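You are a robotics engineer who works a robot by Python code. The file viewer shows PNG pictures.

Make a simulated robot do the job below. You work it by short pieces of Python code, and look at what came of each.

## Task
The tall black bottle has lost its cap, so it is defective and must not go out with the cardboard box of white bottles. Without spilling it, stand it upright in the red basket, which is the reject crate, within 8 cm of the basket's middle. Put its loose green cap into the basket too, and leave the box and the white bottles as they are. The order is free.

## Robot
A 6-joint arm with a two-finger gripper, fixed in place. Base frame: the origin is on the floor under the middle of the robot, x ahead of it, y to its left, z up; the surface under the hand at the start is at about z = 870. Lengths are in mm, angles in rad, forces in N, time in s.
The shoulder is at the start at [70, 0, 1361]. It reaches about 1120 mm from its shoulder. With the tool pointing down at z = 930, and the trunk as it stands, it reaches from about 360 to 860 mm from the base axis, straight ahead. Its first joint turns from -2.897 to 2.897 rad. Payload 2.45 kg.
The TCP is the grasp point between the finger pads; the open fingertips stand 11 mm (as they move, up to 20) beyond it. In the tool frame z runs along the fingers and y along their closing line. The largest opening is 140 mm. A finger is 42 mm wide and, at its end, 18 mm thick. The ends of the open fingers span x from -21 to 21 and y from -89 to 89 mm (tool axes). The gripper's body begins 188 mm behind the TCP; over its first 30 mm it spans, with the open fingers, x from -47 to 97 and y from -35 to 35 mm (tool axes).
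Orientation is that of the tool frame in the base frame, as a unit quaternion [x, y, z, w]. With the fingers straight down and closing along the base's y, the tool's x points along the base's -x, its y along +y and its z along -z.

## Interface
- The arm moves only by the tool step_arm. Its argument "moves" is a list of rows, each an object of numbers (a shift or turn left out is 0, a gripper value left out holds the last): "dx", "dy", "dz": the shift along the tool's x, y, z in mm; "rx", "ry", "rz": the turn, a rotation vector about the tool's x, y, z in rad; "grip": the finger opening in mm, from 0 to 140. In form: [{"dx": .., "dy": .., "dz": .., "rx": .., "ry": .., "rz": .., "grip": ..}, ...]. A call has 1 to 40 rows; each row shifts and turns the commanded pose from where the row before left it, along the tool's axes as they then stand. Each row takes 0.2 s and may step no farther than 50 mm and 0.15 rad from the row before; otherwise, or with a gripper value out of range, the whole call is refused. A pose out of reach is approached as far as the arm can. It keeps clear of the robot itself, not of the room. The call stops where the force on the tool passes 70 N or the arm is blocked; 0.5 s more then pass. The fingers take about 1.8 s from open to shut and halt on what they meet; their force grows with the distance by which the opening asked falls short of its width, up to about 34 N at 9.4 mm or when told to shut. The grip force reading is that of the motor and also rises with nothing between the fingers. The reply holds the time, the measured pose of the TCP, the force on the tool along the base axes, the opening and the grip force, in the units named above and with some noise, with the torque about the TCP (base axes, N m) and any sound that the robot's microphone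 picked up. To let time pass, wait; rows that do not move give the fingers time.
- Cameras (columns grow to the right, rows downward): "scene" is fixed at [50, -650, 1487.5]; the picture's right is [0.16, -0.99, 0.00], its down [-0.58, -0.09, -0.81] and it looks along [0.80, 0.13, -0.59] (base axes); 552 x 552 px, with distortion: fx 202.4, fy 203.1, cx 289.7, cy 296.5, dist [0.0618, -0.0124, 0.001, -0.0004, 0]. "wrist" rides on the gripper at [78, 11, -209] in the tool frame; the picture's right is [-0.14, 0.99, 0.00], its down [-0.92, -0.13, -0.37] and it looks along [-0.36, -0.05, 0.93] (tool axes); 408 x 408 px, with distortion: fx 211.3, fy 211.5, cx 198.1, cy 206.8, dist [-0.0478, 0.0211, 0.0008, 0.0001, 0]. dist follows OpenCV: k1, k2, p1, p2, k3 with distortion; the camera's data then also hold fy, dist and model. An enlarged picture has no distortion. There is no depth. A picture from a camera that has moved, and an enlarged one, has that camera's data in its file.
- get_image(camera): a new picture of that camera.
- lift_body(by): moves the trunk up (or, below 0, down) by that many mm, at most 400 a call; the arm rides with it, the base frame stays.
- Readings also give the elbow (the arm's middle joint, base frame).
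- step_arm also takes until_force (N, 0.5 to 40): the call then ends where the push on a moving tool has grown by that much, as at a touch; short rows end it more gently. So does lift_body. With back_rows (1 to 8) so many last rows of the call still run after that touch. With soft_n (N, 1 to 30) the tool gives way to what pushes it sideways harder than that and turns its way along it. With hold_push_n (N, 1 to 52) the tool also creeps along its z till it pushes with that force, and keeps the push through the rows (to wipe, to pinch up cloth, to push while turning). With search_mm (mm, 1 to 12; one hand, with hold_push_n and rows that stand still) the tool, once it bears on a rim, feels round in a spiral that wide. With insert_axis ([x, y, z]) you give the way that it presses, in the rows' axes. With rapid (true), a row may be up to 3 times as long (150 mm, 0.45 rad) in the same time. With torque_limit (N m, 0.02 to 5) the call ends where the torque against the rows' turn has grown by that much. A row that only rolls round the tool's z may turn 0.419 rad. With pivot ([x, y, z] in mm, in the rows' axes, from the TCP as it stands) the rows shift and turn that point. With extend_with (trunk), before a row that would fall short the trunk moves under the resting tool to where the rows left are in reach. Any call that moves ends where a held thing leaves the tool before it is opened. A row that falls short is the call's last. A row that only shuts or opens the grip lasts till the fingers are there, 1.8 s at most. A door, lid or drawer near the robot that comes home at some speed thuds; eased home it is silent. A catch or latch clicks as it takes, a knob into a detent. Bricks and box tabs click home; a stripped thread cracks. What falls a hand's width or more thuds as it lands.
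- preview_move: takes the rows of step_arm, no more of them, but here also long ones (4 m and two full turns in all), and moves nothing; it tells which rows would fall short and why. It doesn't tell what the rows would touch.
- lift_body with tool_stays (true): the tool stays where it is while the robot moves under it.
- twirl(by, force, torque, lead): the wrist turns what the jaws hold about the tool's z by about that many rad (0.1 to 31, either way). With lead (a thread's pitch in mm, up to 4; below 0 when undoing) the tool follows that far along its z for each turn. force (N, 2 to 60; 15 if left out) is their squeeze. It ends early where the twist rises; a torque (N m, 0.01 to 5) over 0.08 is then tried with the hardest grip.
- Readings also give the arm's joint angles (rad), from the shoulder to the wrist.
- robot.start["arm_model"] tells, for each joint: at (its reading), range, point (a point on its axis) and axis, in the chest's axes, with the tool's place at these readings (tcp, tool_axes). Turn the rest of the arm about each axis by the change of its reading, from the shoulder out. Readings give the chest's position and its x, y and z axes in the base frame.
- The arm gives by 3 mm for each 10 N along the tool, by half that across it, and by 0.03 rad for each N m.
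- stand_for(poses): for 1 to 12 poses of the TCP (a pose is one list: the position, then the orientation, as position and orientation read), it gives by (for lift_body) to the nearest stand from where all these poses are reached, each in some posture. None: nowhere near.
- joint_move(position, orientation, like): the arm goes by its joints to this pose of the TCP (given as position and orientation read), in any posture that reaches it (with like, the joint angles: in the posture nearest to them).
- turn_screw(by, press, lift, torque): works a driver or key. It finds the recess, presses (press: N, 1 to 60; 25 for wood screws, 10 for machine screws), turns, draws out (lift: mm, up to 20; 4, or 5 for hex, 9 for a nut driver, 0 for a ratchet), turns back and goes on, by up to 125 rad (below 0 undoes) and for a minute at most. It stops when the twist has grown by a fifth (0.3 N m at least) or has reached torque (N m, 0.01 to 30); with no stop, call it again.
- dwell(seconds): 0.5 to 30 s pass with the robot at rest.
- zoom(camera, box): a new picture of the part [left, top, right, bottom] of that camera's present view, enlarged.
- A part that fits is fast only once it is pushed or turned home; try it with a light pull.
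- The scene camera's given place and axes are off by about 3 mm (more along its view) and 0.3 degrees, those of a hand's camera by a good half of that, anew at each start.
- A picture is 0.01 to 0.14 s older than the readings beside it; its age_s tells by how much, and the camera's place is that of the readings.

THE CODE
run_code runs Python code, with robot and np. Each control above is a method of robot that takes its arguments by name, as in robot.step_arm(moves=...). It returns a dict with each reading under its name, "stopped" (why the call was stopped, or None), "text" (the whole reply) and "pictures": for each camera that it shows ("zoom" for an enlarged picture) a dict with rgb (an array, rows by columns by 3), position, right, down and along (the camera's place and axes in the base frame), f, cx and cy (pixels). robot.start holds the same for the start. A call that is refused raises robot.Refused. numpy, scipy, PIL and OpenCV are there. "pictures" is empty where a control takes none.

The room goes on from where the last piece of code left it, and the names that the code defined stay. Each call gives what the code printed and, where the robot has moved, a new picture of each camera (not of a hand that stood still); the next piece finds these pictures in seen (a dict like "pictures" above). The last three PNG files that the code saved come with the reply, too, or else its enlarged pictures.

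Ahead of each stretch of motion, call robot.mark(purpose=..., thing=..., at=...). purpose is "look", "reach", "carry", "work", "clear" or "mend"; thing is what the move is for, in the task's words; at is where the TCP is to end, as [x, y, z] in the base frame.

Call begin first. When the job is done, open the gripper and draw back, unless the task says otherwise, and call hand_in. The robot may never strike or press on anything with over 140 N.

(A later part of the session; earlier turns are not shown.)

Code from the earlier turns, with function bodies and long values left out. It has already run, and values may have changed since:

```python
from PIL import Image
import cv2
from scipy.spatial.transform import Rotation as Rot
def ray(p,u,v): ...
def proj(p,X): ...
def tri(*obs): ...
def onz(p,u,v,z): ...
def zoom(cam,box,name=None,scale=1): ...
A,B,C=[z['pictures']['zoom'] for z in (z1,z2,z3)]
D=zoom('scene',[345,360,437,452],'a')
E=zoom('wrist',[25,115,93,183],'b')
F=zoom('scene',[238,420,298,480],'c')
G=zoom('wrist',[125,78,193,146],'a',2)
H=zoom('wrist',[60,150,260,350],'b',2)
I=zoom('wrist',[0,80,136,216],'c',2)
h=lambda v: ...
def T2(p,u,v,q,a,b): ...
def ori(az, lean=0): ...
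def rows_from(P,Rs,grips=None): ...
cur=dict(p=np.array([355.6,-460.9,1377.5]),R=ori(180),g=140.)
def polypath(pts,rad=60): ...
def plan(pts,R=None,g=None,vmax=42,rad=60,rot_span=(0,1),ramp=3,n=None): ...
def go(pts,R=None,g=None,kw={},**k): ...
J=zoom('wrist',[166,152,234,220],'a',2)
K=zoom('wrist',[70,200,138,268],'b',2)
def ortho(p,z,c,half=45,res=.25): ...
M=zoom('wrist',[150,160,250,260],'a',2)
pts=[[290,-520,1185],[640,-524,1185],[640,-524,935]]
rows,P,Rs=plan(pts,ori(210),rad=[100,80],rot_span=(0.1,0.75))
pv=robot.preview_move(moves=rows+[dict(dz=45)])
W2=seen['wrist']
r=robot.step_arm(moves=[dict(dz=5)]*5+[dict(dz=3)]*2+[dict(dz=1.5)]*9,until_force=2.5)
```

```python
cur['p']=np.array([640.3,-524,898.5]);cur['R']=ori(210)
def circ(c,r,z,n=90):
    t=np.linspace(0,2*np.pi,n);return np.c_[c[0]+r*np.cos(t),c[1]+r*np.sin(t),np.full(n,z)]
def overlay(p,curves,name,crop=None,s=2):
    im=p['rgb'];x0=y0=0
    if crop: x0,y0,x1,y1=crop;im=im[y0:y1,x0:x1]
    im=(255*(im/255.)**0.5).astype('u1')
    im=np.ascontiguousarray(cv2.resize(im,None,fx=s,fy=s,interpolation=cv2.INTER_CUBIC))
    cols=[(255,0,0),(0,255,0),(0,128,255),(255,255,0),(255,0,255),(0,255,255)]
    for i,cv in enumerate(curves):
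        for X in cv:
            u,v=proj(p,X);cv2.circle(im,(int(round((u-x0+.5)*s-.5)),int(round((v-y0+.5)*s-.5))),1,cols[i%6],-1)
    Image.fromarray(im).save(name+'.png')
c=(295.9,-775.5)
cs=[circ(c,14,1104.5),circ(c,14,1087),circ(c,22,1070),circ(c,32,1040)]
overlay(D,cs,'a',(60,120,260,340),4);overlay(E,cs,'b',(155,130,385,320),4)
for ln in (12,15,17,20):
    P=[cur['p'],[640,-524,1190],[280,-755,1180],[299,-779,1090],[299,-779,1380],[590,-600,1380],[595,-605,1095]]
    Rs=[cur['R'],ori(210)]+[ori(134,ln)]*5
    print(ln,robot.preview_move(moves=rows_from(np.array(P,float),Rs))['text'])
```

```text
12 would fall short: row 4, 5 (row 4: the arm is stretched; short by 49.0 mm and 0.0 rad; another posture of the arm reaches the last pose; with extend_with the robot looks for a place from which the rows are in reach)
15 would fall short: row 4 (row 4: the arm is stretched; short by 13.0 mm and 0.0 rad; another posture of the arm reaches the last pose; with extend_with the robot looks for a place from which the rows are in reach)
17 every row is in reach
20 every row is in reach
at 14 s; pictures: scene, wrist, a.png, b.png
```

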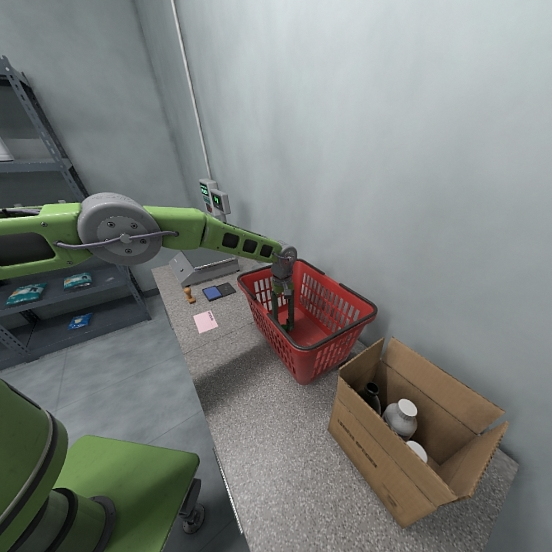

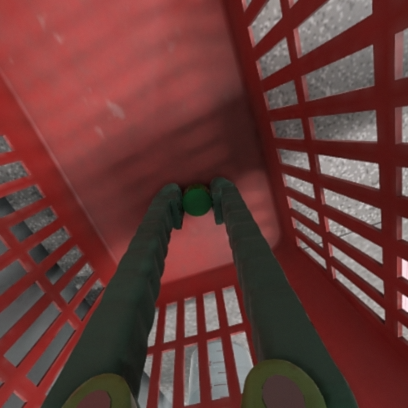

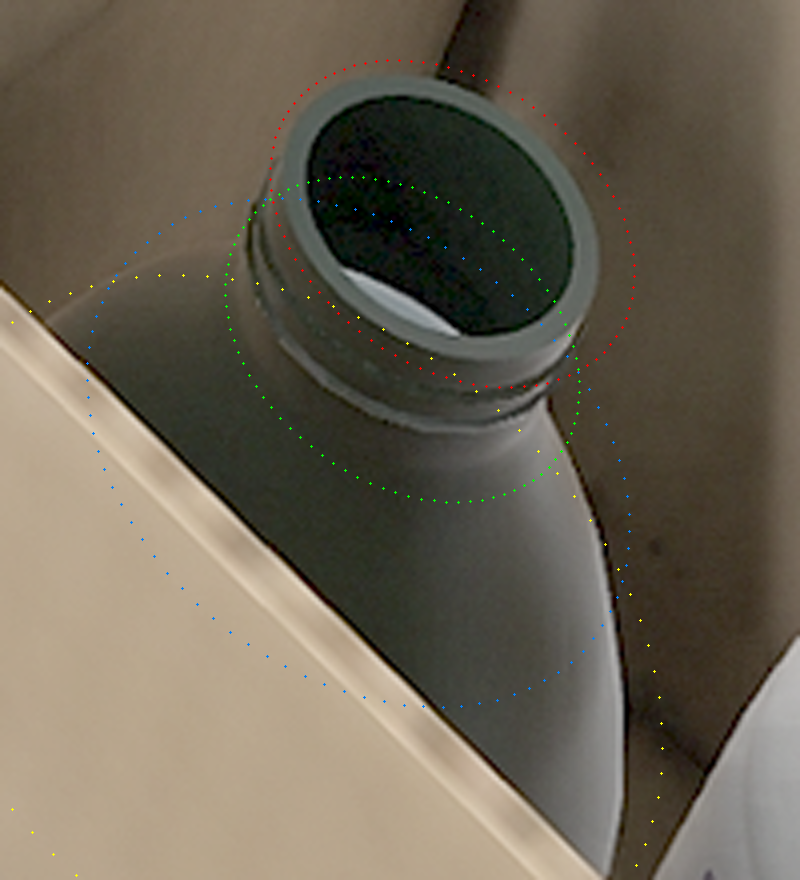

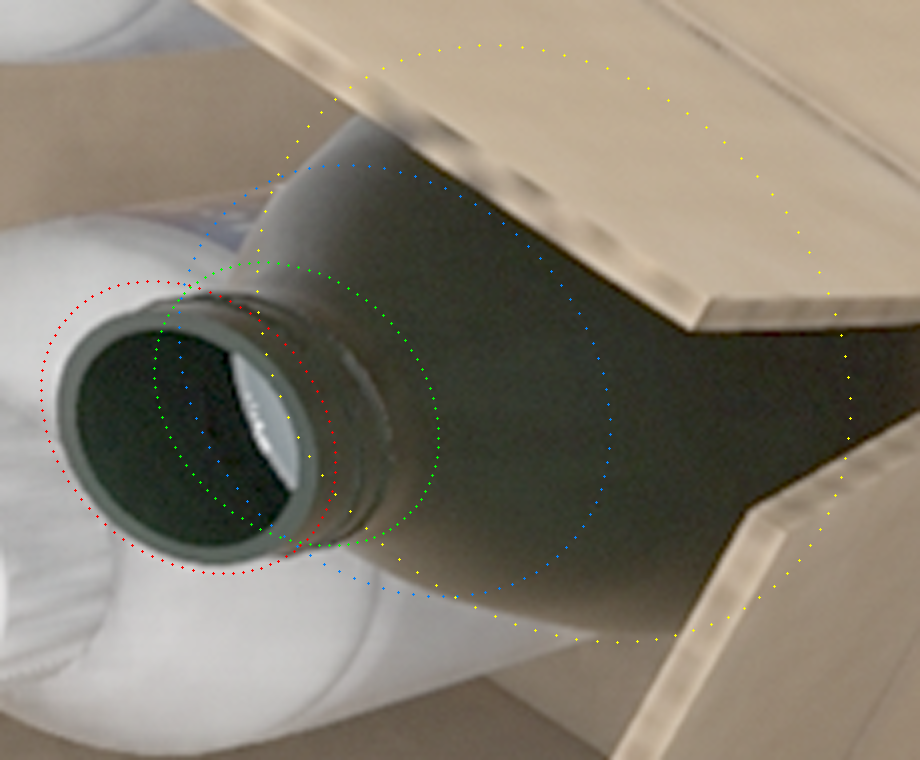

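```python
robot.mark(purpose='clear',thing='green cap',at=[640,-524,897])
r=robot.step_arm(moves=[dict(grip=52)]);print(r['opening'],r['force'])
robot.mark(purpose='reach',thing='tall black bottle',at=[298,-778,1095])
RG=ori(134,20)
r=go([[640,-524,1225],[266,-745,1225],[278,-757,1175]],RG,rad=[120,50],rot_span=(0.25,0.92))
W3=r['pictures'].get('wrist')
O=zoom('wrist',[164,150,232,218],'a',2)
Q=zoom('scene',[310,300,440,430],'b',2)
```

```text
52.0 [-0.7, 0.2, 0.1]
20 rows; aim [ 278. -757. 1175.] ori err [0.002 0.002 0.004]
clock: 19.8
position: [279.1, -756.7, 1173.2]
orientation: [0.387, 0.906, -0.068, 0.159]
force: [-0.9, -0.3, -0.3]
torque: [-0.07, -0.02, 0.01]
opening: 52.0
grasp_force: 0.1
joint angles: [1.375, 0.822, 0.0, 1.227, 0.255, 0.812, -0.719]
elbow: [133.9, -325.1, 1612.9]
joints allow a turn about the tool's z of: [3.665, -2.269]
trunk travel left (down, up): [-171.0, 59.0]
chest position: [40.2, 0.7, 1360.9]
chest axes: [[1.0, -0.0001, -0.0001], [0.0001, 1.0, 0.0], [0.0001, 0.0, 1.0]]
at 20 s; pictures: scene, wrist, a.png, b.png
```

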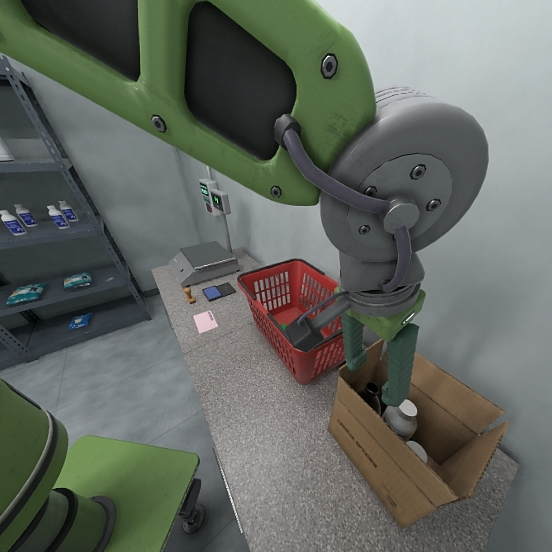

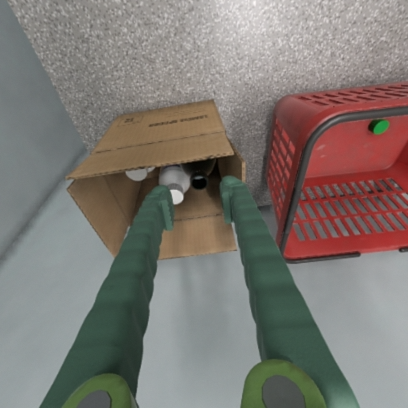

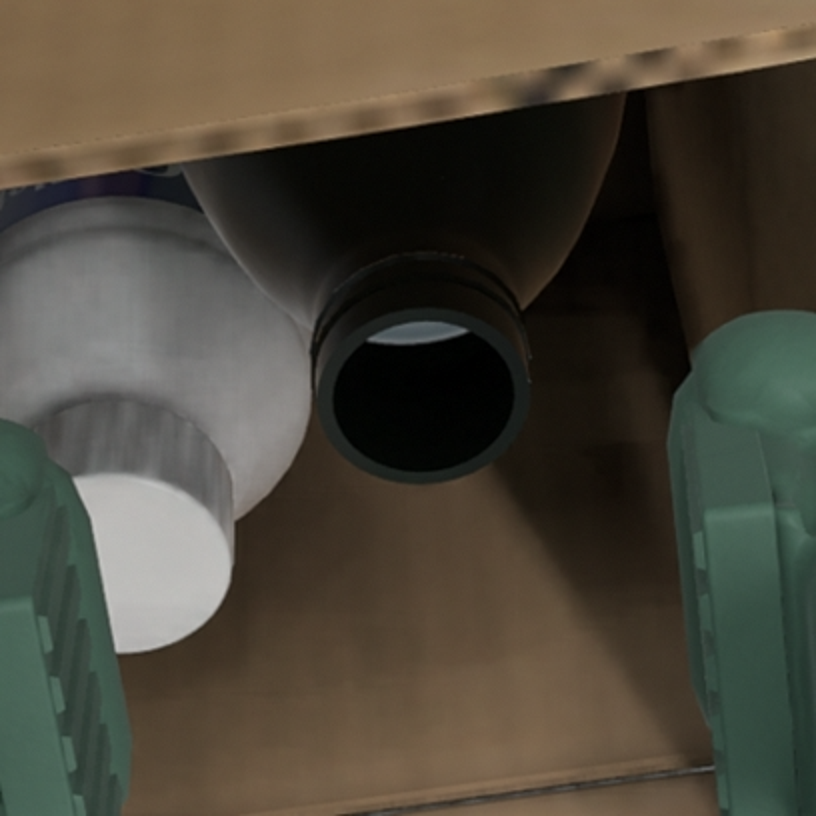

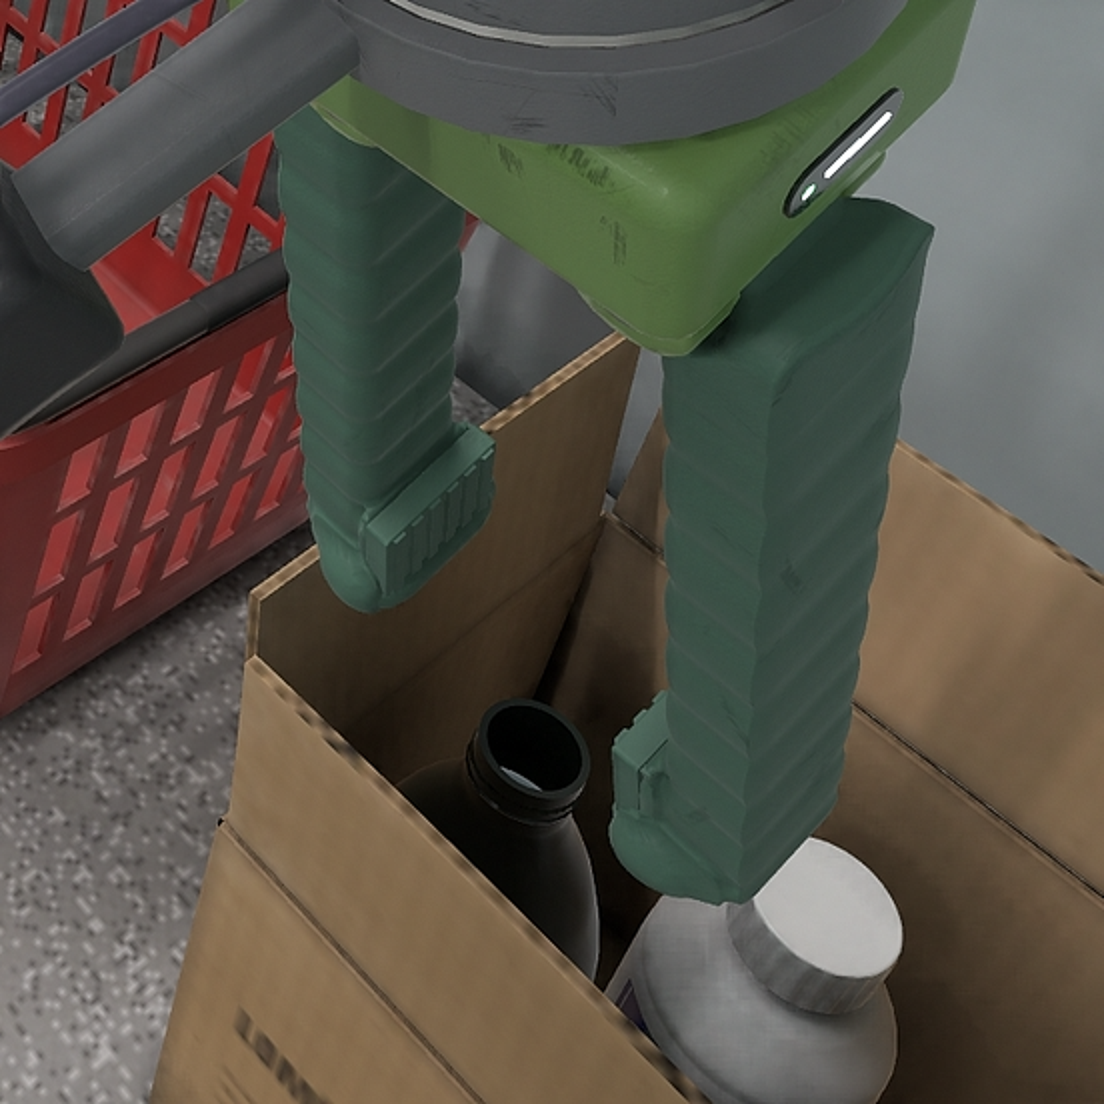

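```python
W3=seen['wrist']
mD=(D,60+(440+.5)/4-.5,120+(216+.5)/4-.5);mE=(E,155+(187+.5)/4-.5,130+(438+.5)/4-.5);mO=(O,h(423.5),h(395.5))
print(tri(mD,mE),tri(mE,mO),tri(mD,mO),tri(mD,mE,mO),sep='\n')
U=zoom('wrist',[150,110,270,230],'a',2)
X=tri(mE,mO)[0]
for z in (1090,1095,1100,1105): print(z,onz(*mO,z),onz(*mE,z),onz(*mD,z))
c=onz(*mO,X[2]);zt=X[2]
overlay(O,[circ(c,12.6,zt),circ(c,13,zt-12),circ(c,13,zt-18),circ(c,20,zt-30),circ(c,30,zt-60)],'b',(70,20,340,270),4)
```

```text
(array([ 296.4, -775.2, 1104.6]), [0.6, 0.6])
(array([ 296. , -773.9, 1103. ]), [2.7, 2.7])
(array([ 298.9, -775.7, 1097.1]), [1.9, 1.9])
(array([ 296.2, -774.3, 1103. ]), [0.9, 2.3, 3.2])
1090 [ 300.5 -777.8 1090. ] [ 297.3 -785.8 1090. ] [ 305.4 -779.4 1090. ]
1095 [ 298.2 -775.2 1095. ] [ 297.1 -782.4 1095. ] [ 302.1 -777.8 1095. ]
1100 [ 295.9 -772.5 1100. ] [ 296.9 -779.  1100. ] [ 298.9 -776.2 1100. ]
1105 [ 293.6 -769.9 1105. ] [ 296.7 -775.7 1105. ] [ 295.7 -774.5 1105. ]
at 20 s; pictures: a.png, b.png
```

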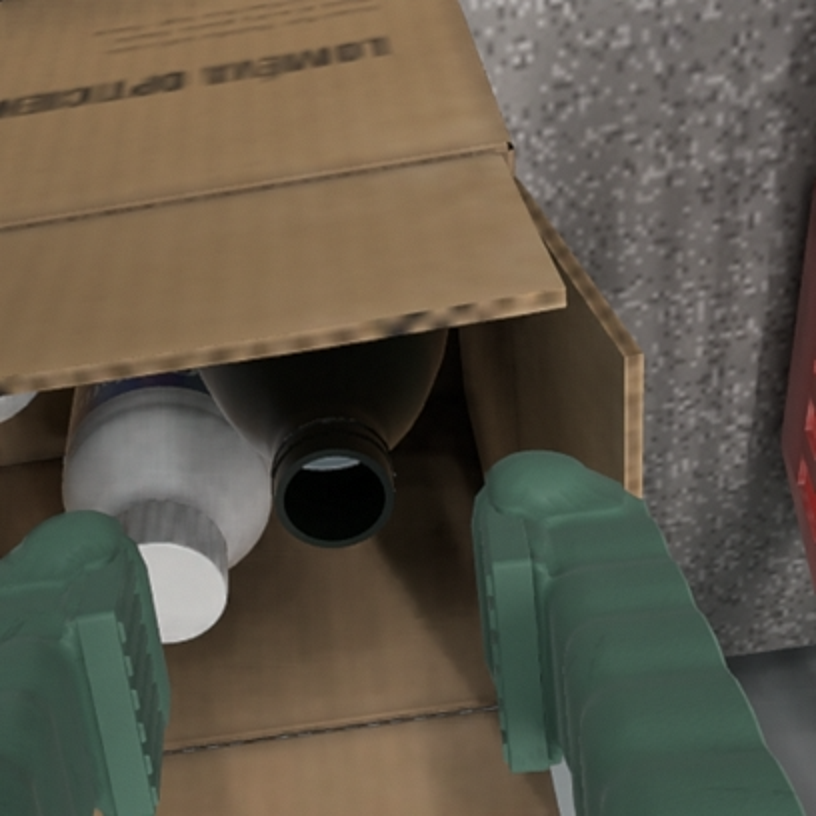

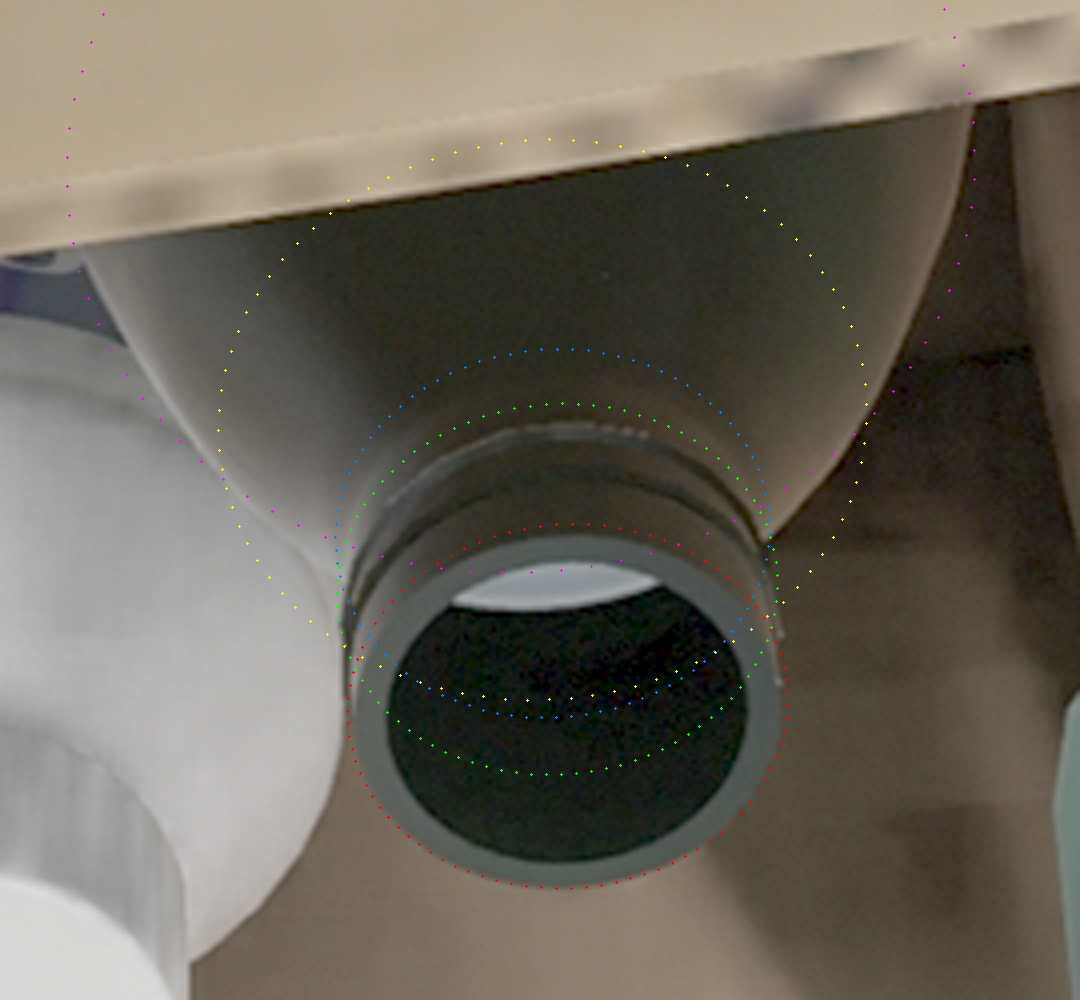

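```python
from scipy.optimize import least_squares
Zs=[zoom('scene',b) for b in ([230,440,340,550],[200,340,310,450],[330,480,402,552],[430,450,530,550])]
Zw=[zoom('wrist',b) for b in ([40,0,160,120],[150,0,270,120],[270,0,390,120])]
views={'s':[F,A,C]+Zs,'w0':[G,I,H],'w1':[J,K],'w3':Zw+[U]}
def patch(p,c,half):
    for sx in (-1,1):
        for sy in (-1,1):
            u,v=proj(p,[c[0]+sx*half,c[1]+sy*half,870]);n=p['rgb'].shape[0]
            if not(0<u<n and 0<v<n): return None
    g=cv2.cvtColor(ortho(p,870,c,half,.5),cv2.COLOR_RGB2GRAY).astype('f4')
    return cv2.GaussianBlur(g,(0,0),1.2)-cv2.GaussianBlur(g,(0,0),5)
tracks=[]
keys=list(views)
for x in range(60,560,24):
  for y in range(-900,-380,24):
    for ia,ka in enumerate(keys):
      for kb in keys[ia+1:]:
        best=None
        for pa in views[ka]:
            a=patch(pa,(x,y),24)
            if a is None: continue
            for pb in views[kb]:
                b=patch(pb,(x,y),14)
                if b is None: continue
                res=cv2.matchTemplate(a,b,cv2.TM_CCOEFF_NORMED);_,mx,_,(i,j)=cv2.minMaxLoc(res)
                r2=res.copy();r2[max(j-5,0):j+6,max(i-5,0):i+6]=0
                if mx>.7 and r2.max()<.45 and 0<i<40 and 0<j<40 and (best is None or mx>best[0]):
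                    di=.5*(res[j,i-1]-res[j,i+1])/(res[j,i-1]-2*mx+res[j,i+1]);dj=.5*(res[j-1,i]-res[j+1,i])/(res[j-1,i]-2*mx+res[j+1,i])
                    best=(mx,[(ka,pa,*proj(pa,[x+(i+di-20)*.5,y+(j+dj-20)*.5,870])),(kb,pb,*proj(pb,[x,y,870]))])
        if best: tracks.append(best[1])
from collections import Counter
print(Counter((t[0][0],t[1][0]) for t in tracks))
hh=lambda k,p,u,v:(k,p,h(u),h(v))
named={'mouth':[('s',*mD),('w0',*mE),('w3',*mO)],
'cap':[('s',F,273.5,275),hh('w0',G,404.5,409),hh('w1',J,408.5,424)],
'nearflap':[hh('s',Q,251,658),hh('w0',I,483,421),hh('w3',U,565,298)],
'endflap':[hh('s',Q,254,595),hh('w0',I,499,470),hh('w3',U,633,353)],
'hinge':[hh('s',Q,220,822),hh('w0',I,583,419),hh('w3',U,510,146)]}
def cray(x,k,p,u,v):
    o,d=ray(p,u,v);Mx=np.c_[p['right'],p['down'],p['along']]
    q=x[:6] if k=='s' else x[6:12]+x[12+6*['w0','w1','w3'].index(k):][:6]
    return o+Mx@q[:3],Rot.from_rotvec(Mx@q[3:]*1e-3).apply(d)
def ctri(x,t):
    rs=[cray(x,*o) for o in t];Ms=[np.eye(3)-np.outer(d,d) for o,d in rs]
    X=np.linalg.solve(sum(Ms),sum(m@o for m,(o,d) in zip(Ms,rs)))
    return X,np.concatenate([m@(X-o) for m,(o,d) in zip(Ms,rs)])
def conz(x,ob,z):
    o,d=cray(x,*ob);return o+d*(z-o[2])/d[2]
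sig=np.array([3,3,5,5,5,5,1.7,1.7,3,3,3,3]+[.6,.6,.6,2,2,2]*3+[1.5])
def fun(x):
    out=[x/sig]
    for t in tracks: out.append((conz(x,t[0],870+x[-1])-conz(x,t[1],870+x[-1]))[:2]/.6)
    for t in named.values(): out.append(ctri(x,t)[1]/.3)
    return np.concatenate(out)
sol=least_squares(fun,np.zeros(31),loss='soft_l1',max_nfev=12);xc=sol.x
print(xc.round(1),np.sqrt(np.mean(sol.fun**2)))
for n,t in named.items(): X,e=ctri(xc,t);print(n,X.round(1),np.abs(e).max().round(2))
```

```text
Counter({('s', 'w0'): 138, ('s', 'w3'): 87, ('w0', 'w3'): 82, ('s', 'w1'): 10, ('w0', 'w1'): 9, ('w1', 'w3'): 3})
[-3.1 -3.3 -1.7 -5.5  0.3  2.   0.9  1.   2.6  0.9  4.4 -1.1 -0.  -0.
  0.5  0.1  2.2 -0.2  0.1 -0.2 -0.2  0.8  0.4  0.7  0.   0.4 -0.1 -0.4
 -0.8 -1.  -1.1] 0.21758734530225876
mouth [ 300.1 -774.9 1096.7] 0.15
cap [ 229.4 -562.3  887.1] 0.23
nearflap [ 294.7 -705.5 1124.7] 0.06
endflap [ 312.6 -706.8 1122.9] 0.16
hinge [ 302.5 -709.6 1039.4] 0.17
at 20 s; pictures: 043_zoom.png, 044_zoom.png, 045_zoom.png
```

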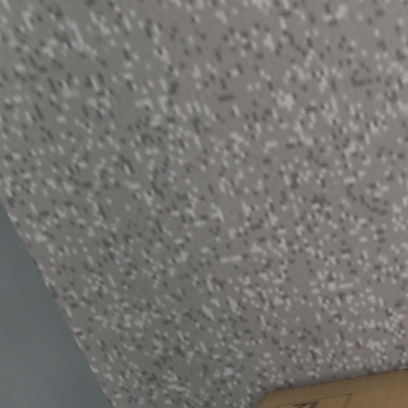

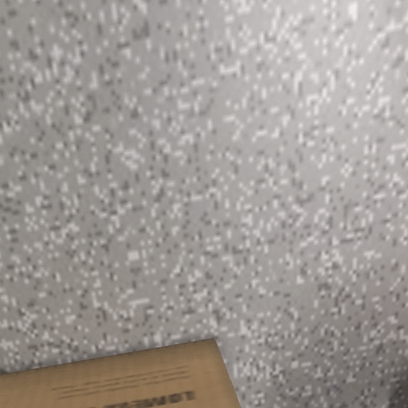

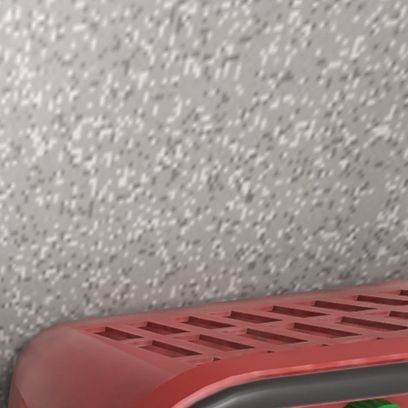

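```python
# camera in tool frame
Rt=Rot.from_quat(r['orientation']);pt=np.array(r['position'])
camT=dict(position=Rt.inv().apply(W3['position']-pt),right=Rt.inv().apply(W3['right']),down=Rt.inv().apply(W3['down']),along=Rt.inv().apply(W3['along']))
print(camT)
camT['position']=np.array([78,11,-209.])
MT={**M,**camT}
def capy(x):
    o,d=ray(MT,h(384),h(348));Mx=np.c_[MT['right'],MT['down'],MT['along']];q=x[6:12]
    o=o+Mx@q[:3];d=Rot.from_rotvec(Mx@q[3:]*1e-3).apply(d);return o+d*(4-o[2])/d[2]
print(capy(xc*0),capy(xc))
tracks=tracks[::2]
sol=least_squares(lambda x:np.r_[fun(x),[capy(x)[1]/.6]*4],xc,loss='soft_l1',max_nfev=8);xc=sol.x
pts_={n:ctri(xc,t)[0] for n,t in named.items()}
print(xc.round(1),capy(xc));print({n:v.round(1) for n,v in pts_.items()})
m=pts_['mouth'];tcp=m+[0,0,-3]
for n in ('nearflap','endflap'): print(n,RG.inv().apply(pts_[n]-tcp).round(1))
print('near flap along',[RG.inv().apply(conz(xc,hh('w3',U,*uv),pts_['nearflap'][2])-tcp).round(1) for uv in [(565,306),(300,352),(10,394)]])
print('end flap along',[RG.inv().apply(conz(xc,hh('w3',U,*uv),pts_['endflap'][2])-tcp).round(1) for uv in [(624,355),(624,485)]])
print('basket',[conz(xc,('s',C,*uv),1095).round(0) for uv in [(149,258),(104,206),(343,118),(400,153)]])
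print([ctri(xc,[('s',C,*a),hh('w0',H,*b)])[0].round(1) for a,b in [((149,258),(503,251)),((104,206),(610,332)),((343,118),(354,597))]])
```

```text
{'position': array([  79.58685271,   10.14062108, -207.29831326]), 'right': array([-1.36323541e-01,  9.90670972e-01,  8.36831216e-05]), 'down': array([-0.92104748, -0.12673573, -0.36832132]), 'along': array([-0.36486181, -0.05022187,  0.92964064])}
[-0.56280842 -1.00510295  4.        ] [-1.73364424  0.7482327   4.        ]
[-2.8 -2.7 -1.6 -4.7  1.6  2.4  0.4  1.   2.9  0.2  3.5 -0.3 -0.  -0.1
  0.4 -0.   2.2  0.1  0.1 -0.2 -0.2  0.7  0.2  0.3  0.1  0.6 -0.1 -0.5
 -0.4 -0.6 -1.1] [-1.79183726  0.02835938  4.        ]
{'mouth': array([ 300. , -775.6, 1096.6]), 'cap': array([ 229.7, -563.1,  886.9]), 'nearflap': array([ 294.6, -706.2, 1124.5]), 'endflap': array([ 312.6, -707.6, 1122.7]), 'hinge': array([ 302.5, -710.4, 1039.2])}
nearflap [ 39.8  44.4 -47.5]
endflap [ 27.8  56.3 -41.1]
near flap along [array([ 38.4,  44.3, -46.9]), array([ 37. ,  -0.8, -46.4]), array([ 36.8, -51.3, -46.3])]
end flap along [array([ 27.8,  54.7, -41.1]), array([  1.9,  54.9, -31.7])]
basket [array([ 485., -514., 1095.]), array([ 549., -455., 1095.]), array([ 747., -671., 1095.]), array([ 684., -730., 1095.])]
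[array([ 477.6, -515.5, 1100.9]), array([ 545.2, -456. , 1097.7]), array([ 738.7, -670.6, 1100.2])]
at 20 s; pictures: none, as the robot has not moved
```

```python
def toolray(p,u,v):
    PT={**p,**camT};o,d=ray(PT,u,v);Mx=np.c_[PT['right'],PT['down'],PT['along']];q=xc[6:12]
    return o+Mx@q[:3],Rot.from_rotvec(Mx@q[3:]*1e-3).apply(d)
for uv in [(645,500),(697,620),(760,735),(800,800)]:
    o,d=toolray(U,h(uv[0]),h(uv[1]));print([(o+d*(x-o[0])/d[0]).round(1) for x in (0,18)])
for uv in [(495,565),(510,770),(530,452),(487,480),(80,615)]:
    o,d=toolray(U,h(uv[0]),h(uv[1]));print('pad',uv,[(o+d*(z-o[2])/d[2]).round(1) for z in (-15,0,15)])
```

```text
[array([ 0. , 60.5, 46.1]), array([ 18. ,  48.8, -13.8])]
[array([  0. ,  54.8, -16.2]), array([ 18. ,  44.4, -61.3])]
[array([  0. ,  52.7, -55. ]), array([ 18. ,  42.8, -90.9])]
[array([  0. ,  52.2, -71.5]), array([  18. ,   42.5, -103.5])]
pad (495, 565) [array([ 11.7,  27. , -15. ]), array([ 6.7, 28.2,  0. ]), array([ 1.7, 29.5, 15. ])]
pad (510, 770) [array([-20.7,  26.3, -15. ]), array([-28.3,  27.5,   0. ]), array([-35.9,  28.7,  15. ])]
pad (530, 452) [array([ 27.3,  33.3, -15. ]), array([23.5, 35. ,  0. ]), array([19.7, 36.7, 15. ])]
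pad (487, 480) [array([ 24.2,  27. , -15. ]), array([20.1, 28.3,  0. ]), array([16.1, 29.5, 15. ])]
pad (80, 615) [array([ 12.3, -32.7, -15. ]), array([  7.3, -36.2,   0. ]), array([  2.4, -39.6,  15. ])]
at 20 s; pictures: none, as the robot has not moved
```

```python
robot.mark(purpose='reach',thing='tall black bottle',at=[300,-775.6,1094.5])
r=go([[299.3,-775.4,1096.2]],g=40,vmax=15,ramp=2.5)
V=zoom('wrist',[155,160,245,250],None)
overlay(V,[],'a')
Q2=zoom('scene',[330,345,422,437],'b',2)
o,d=toolray(V,203.5,203.5)
```

```text
8 rows; aim [ 299.3 -775.4 1096.2] ori err [0.002 0.002 0.004]
clock: 21.8
position: [299.2, -777.8, 1094.1]
orientation: [0.387, 0.906, -0.068, 0.159]
force: [0.1, 0.1, -0.1]
torque: [0.0, -0.02, 0.01]
opening: 39.9
grasp_force: 0.0
joint angles: [1.353, 0.974, 0.0, 1.147, 0.265, 0.74, -0.716]
elbow: [149.4, -358.2, 1565.6]
joints allow a turn about the tool's z of: [3.665, -2.269]
trunk travel left (down, up): [-171.0, 59.0]
chest position: [40.2, 0.7, 1360.9]
chest axes: [[1.0, 0.0, 0.0], [0.0, 1.0, 0.0001], [0.0, -0.0001, 1.0]]
at 22 s; pictures: scene, wrist, a.png, b.png
```

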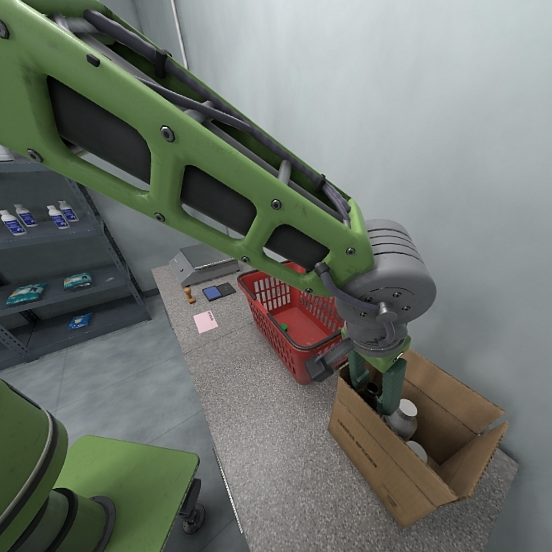

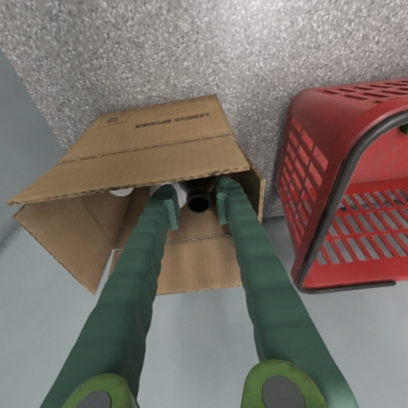

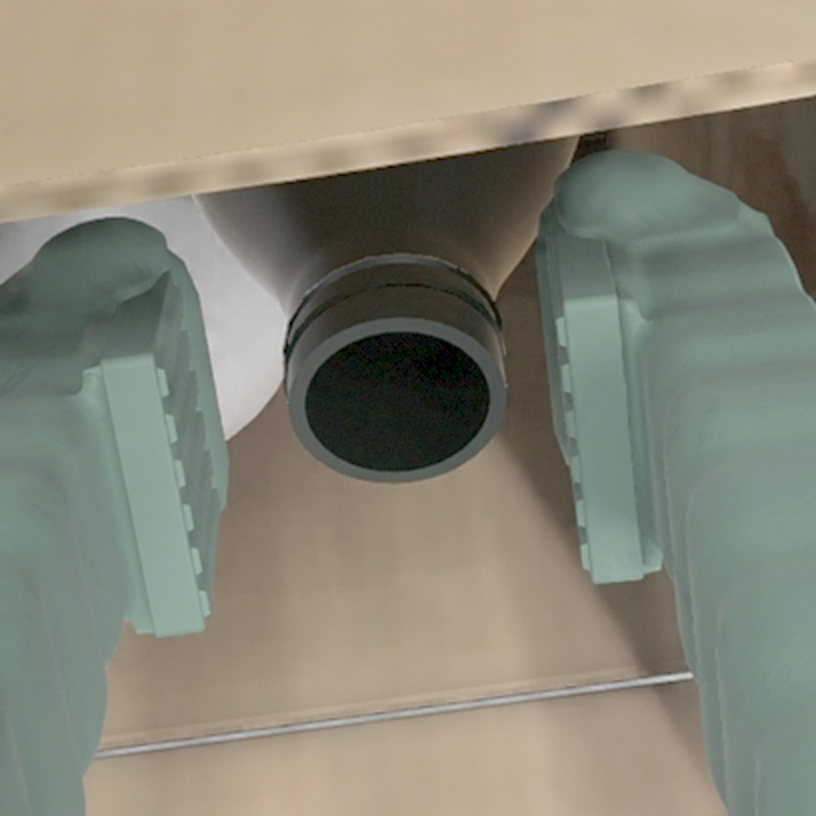

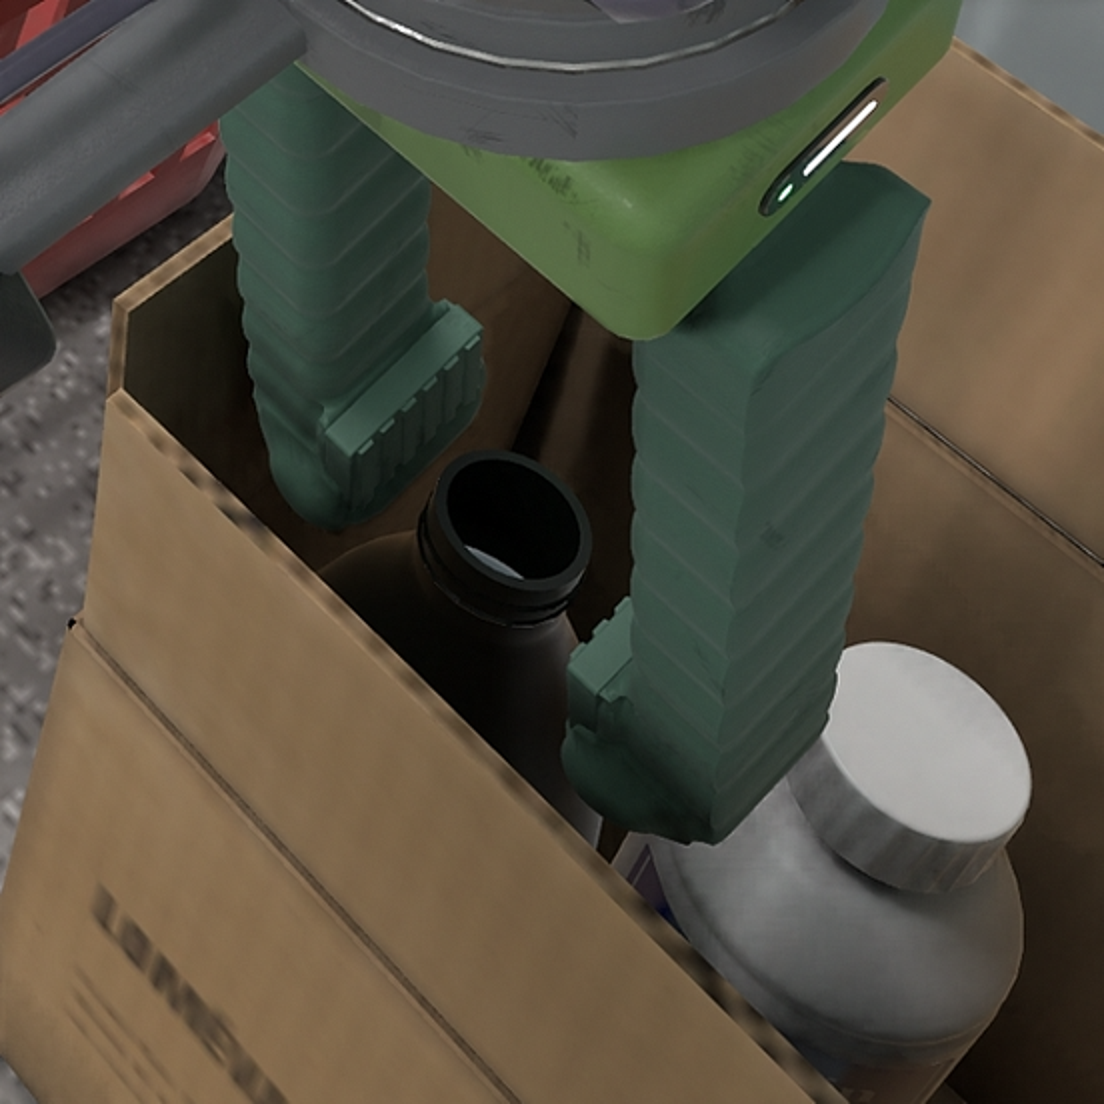

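```python
o,d=toolray(V,h(397.5),h(400));mt=o+d*(-2-o[2])/d[2];print(mt)
dy=float(np.clip(mt[1],-2,2))
r=robot.step_arm(moves=[dict(dy=dy,grip=30),dict(grip=0)]);print(r['text'])
cur['p']=cur['p']+cur['R'].apply([0,dy,0])
V2=zoom('wrist',[155,160,245,250],None);overlay(V2,[],'a')
Q3=zoom('scene',[330,345,422,437],'b',2)
```

```text
[-1.44250908  1.97593921 -2.        ]
clock: 22.8
position: [300.0, -775.1, 1094.8]
orientation: [0.387, 0.906, -0.068, 0.159]
force: [0.0, 0.1, 0.8]
torque: [-0.02, -0.02, 0.04]
opening: 24.5
grasp_force: 32.0
joint angles: [1.351, 0.969, 0.0, 1.155, 0.267, 0.735, -0.716]
elbow: [150.9, -358.0, 1566.8]
joints allow a turn about the tool's z of: [3.665, -2.269]
trunk travel left (down, up): [-171.0, 59.0]
chest position: [40.1, 0.8, 1360.9]
chest axes: [[1.0, 0.0, 0.0], [0.0, 1.0, 0.0], [0.0, 0.0, 1.0]]
at 23 s; pictures: scene, wrist, a.png, b.png
```

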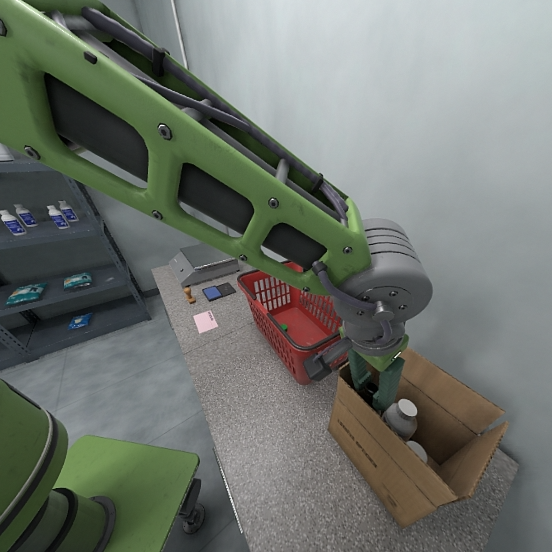

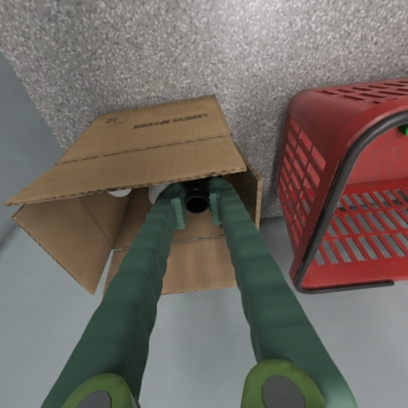

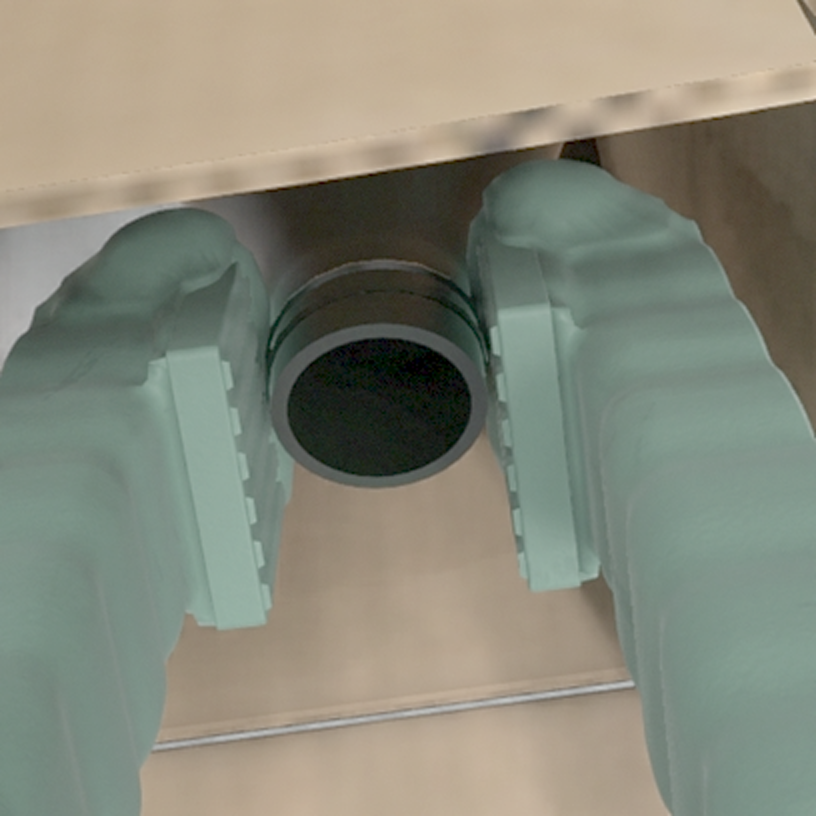

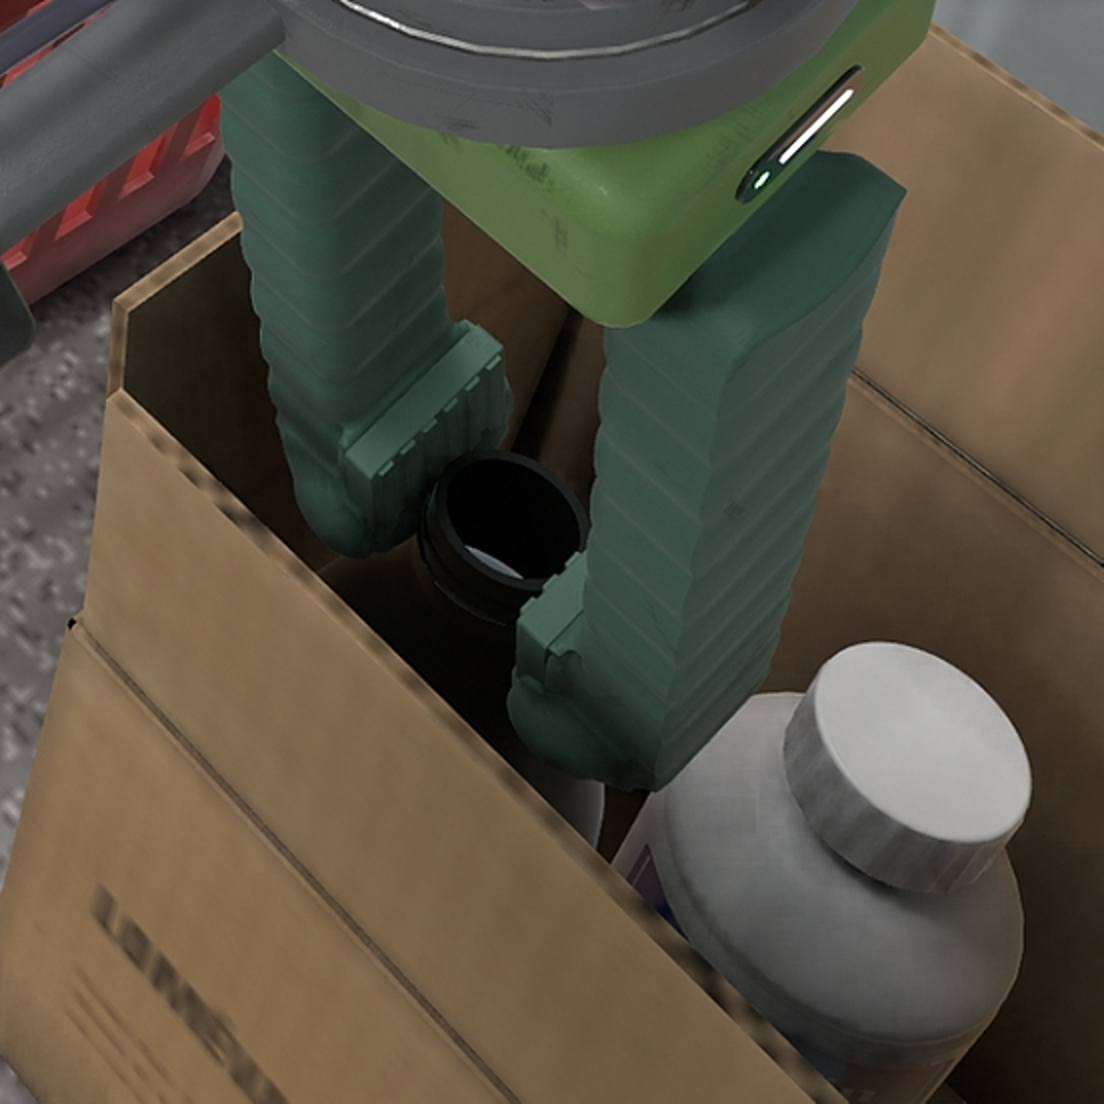

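```python
robot.mark(purpose='carry',thing='tall black bottle',at=[602,-600,1096])
pg=cur['p'].copy()
r=go([pg+[0,0,35]],vmax=12,ramp=2.5)
V3=zoom('wrist',[155,160,245,250],None);overlay(V3,[],'a')
Q4=zoom('scene',[330,345,422,437],'b')
```

```text
5 rows; aim [ 300.7 -774.  1131.2] ori err [0.002 0.002 0.004]
clock: 24.2
position: [300.7, -774.9, 1129.5]
orientation: [0.387, 0.906, -0.068, 0.159]
force: [-0.9, 1.0, -4.5]
torque: [0.0, 0.01, -0.02]
opening: 24.5
grasp_force: 33.8
joint angles: [1.351, 0.925, 0.0, 1.143, 0.25, 0.789, -0.695]
elbow: [146.9, -347.9, 1578.9]
joints allow a turn about the tool's z of: [3.665, -2.269]
trunk travel left (down, up): [-171.0, 59.0]
chest position: [40.2, 0.4, 1360.9]
chest axes: [[1.0, 0.0, -0.0001], [0.0, 1.0, 0.0003], [0.0001, -0.0003, 1.0]]
at 24 s; pictures: scene, wrist, a.png, b.png
```

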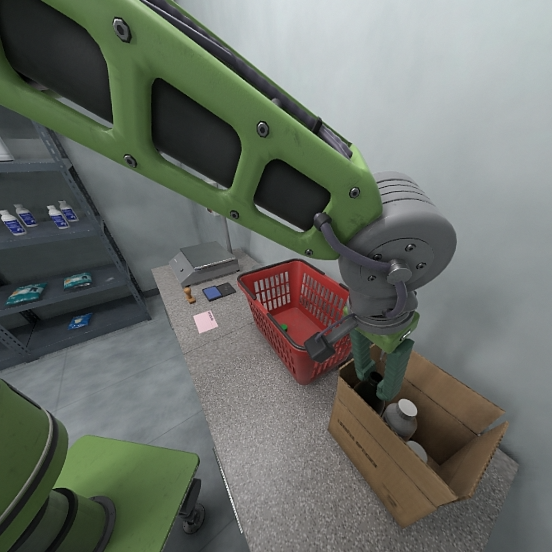

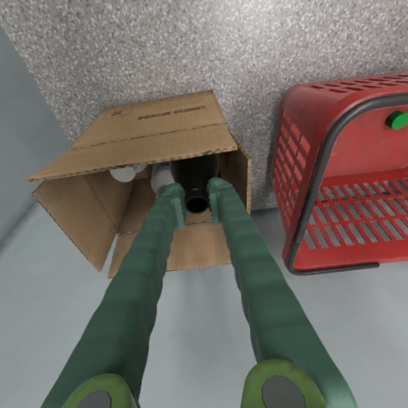

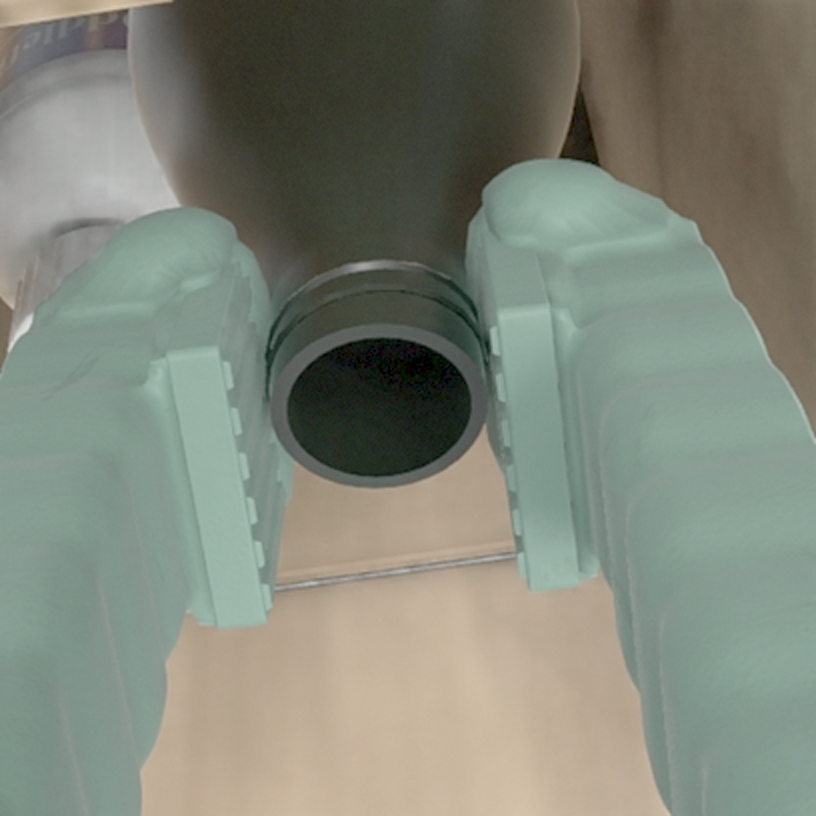

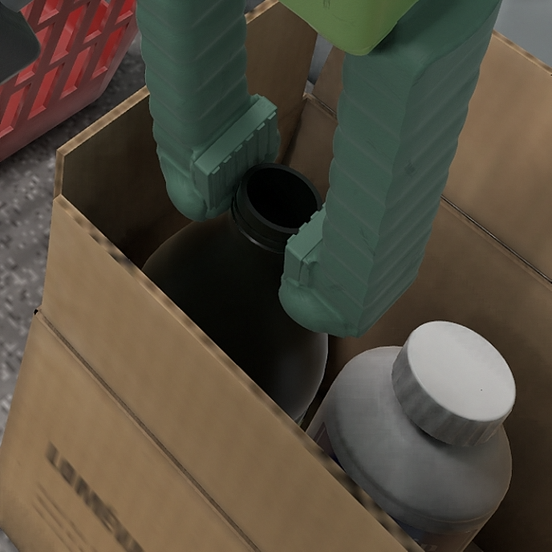

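```python
pts=[[pg[0],pg[1],1398],[603,-598,1398],[603,-598,1113]]
kk=dict(rad=[45,110],vmax=30,ramp=4)
rows,P,Rs=plan(pts,**kk)
pv=robot.preview_move(moves=rows);print(len(rows),pv['text'])
if 'every row' in pv['text']:
    robot.mark(purpose='carry',thing='tall black bottle',at=[603,-598,1096])
    r=go(pts,**kk)
    V4=zoom('wrist',[155,160,245,250],None);overlay(V4,[],'a')
    Q5=zoom('scene',[225,220,385,380],'b',2)
```

```text
31 every row is in reach
31 rows; aim [ 603. -598. 1113.] ori err [-0.004 -0.001  0.002]
clock: 30.8
position: [604.2, -599.1, 1112.8]
orientation: [0.385, 0.906, -0.066, 0.161]
force: [0.1, 0.0, -4.3]
torque: [0.03, 0.01, 0.03]
opening: 24.5
grasp_force: 33.9
joint angles: [0.852, 0.894, 0.0, 1.26, 0.035, 0.639, -0.075]
elbow: [301.7, -261.7, 1590.1]
joints allow a turn about the tool's z of: [2.967, -2.967]
trunk travel left (down, up): [-171.0, 59.0]
chest position: [40.3, 0.3, 1360.9]
chest axes: [[1.0, 0.0, -0.0002], [0.0, 1.0, 0.0004], [0.0002, -0.0004, 1.0]]
at 31 s; pictures: scene, wrist, a.png, b.png
```

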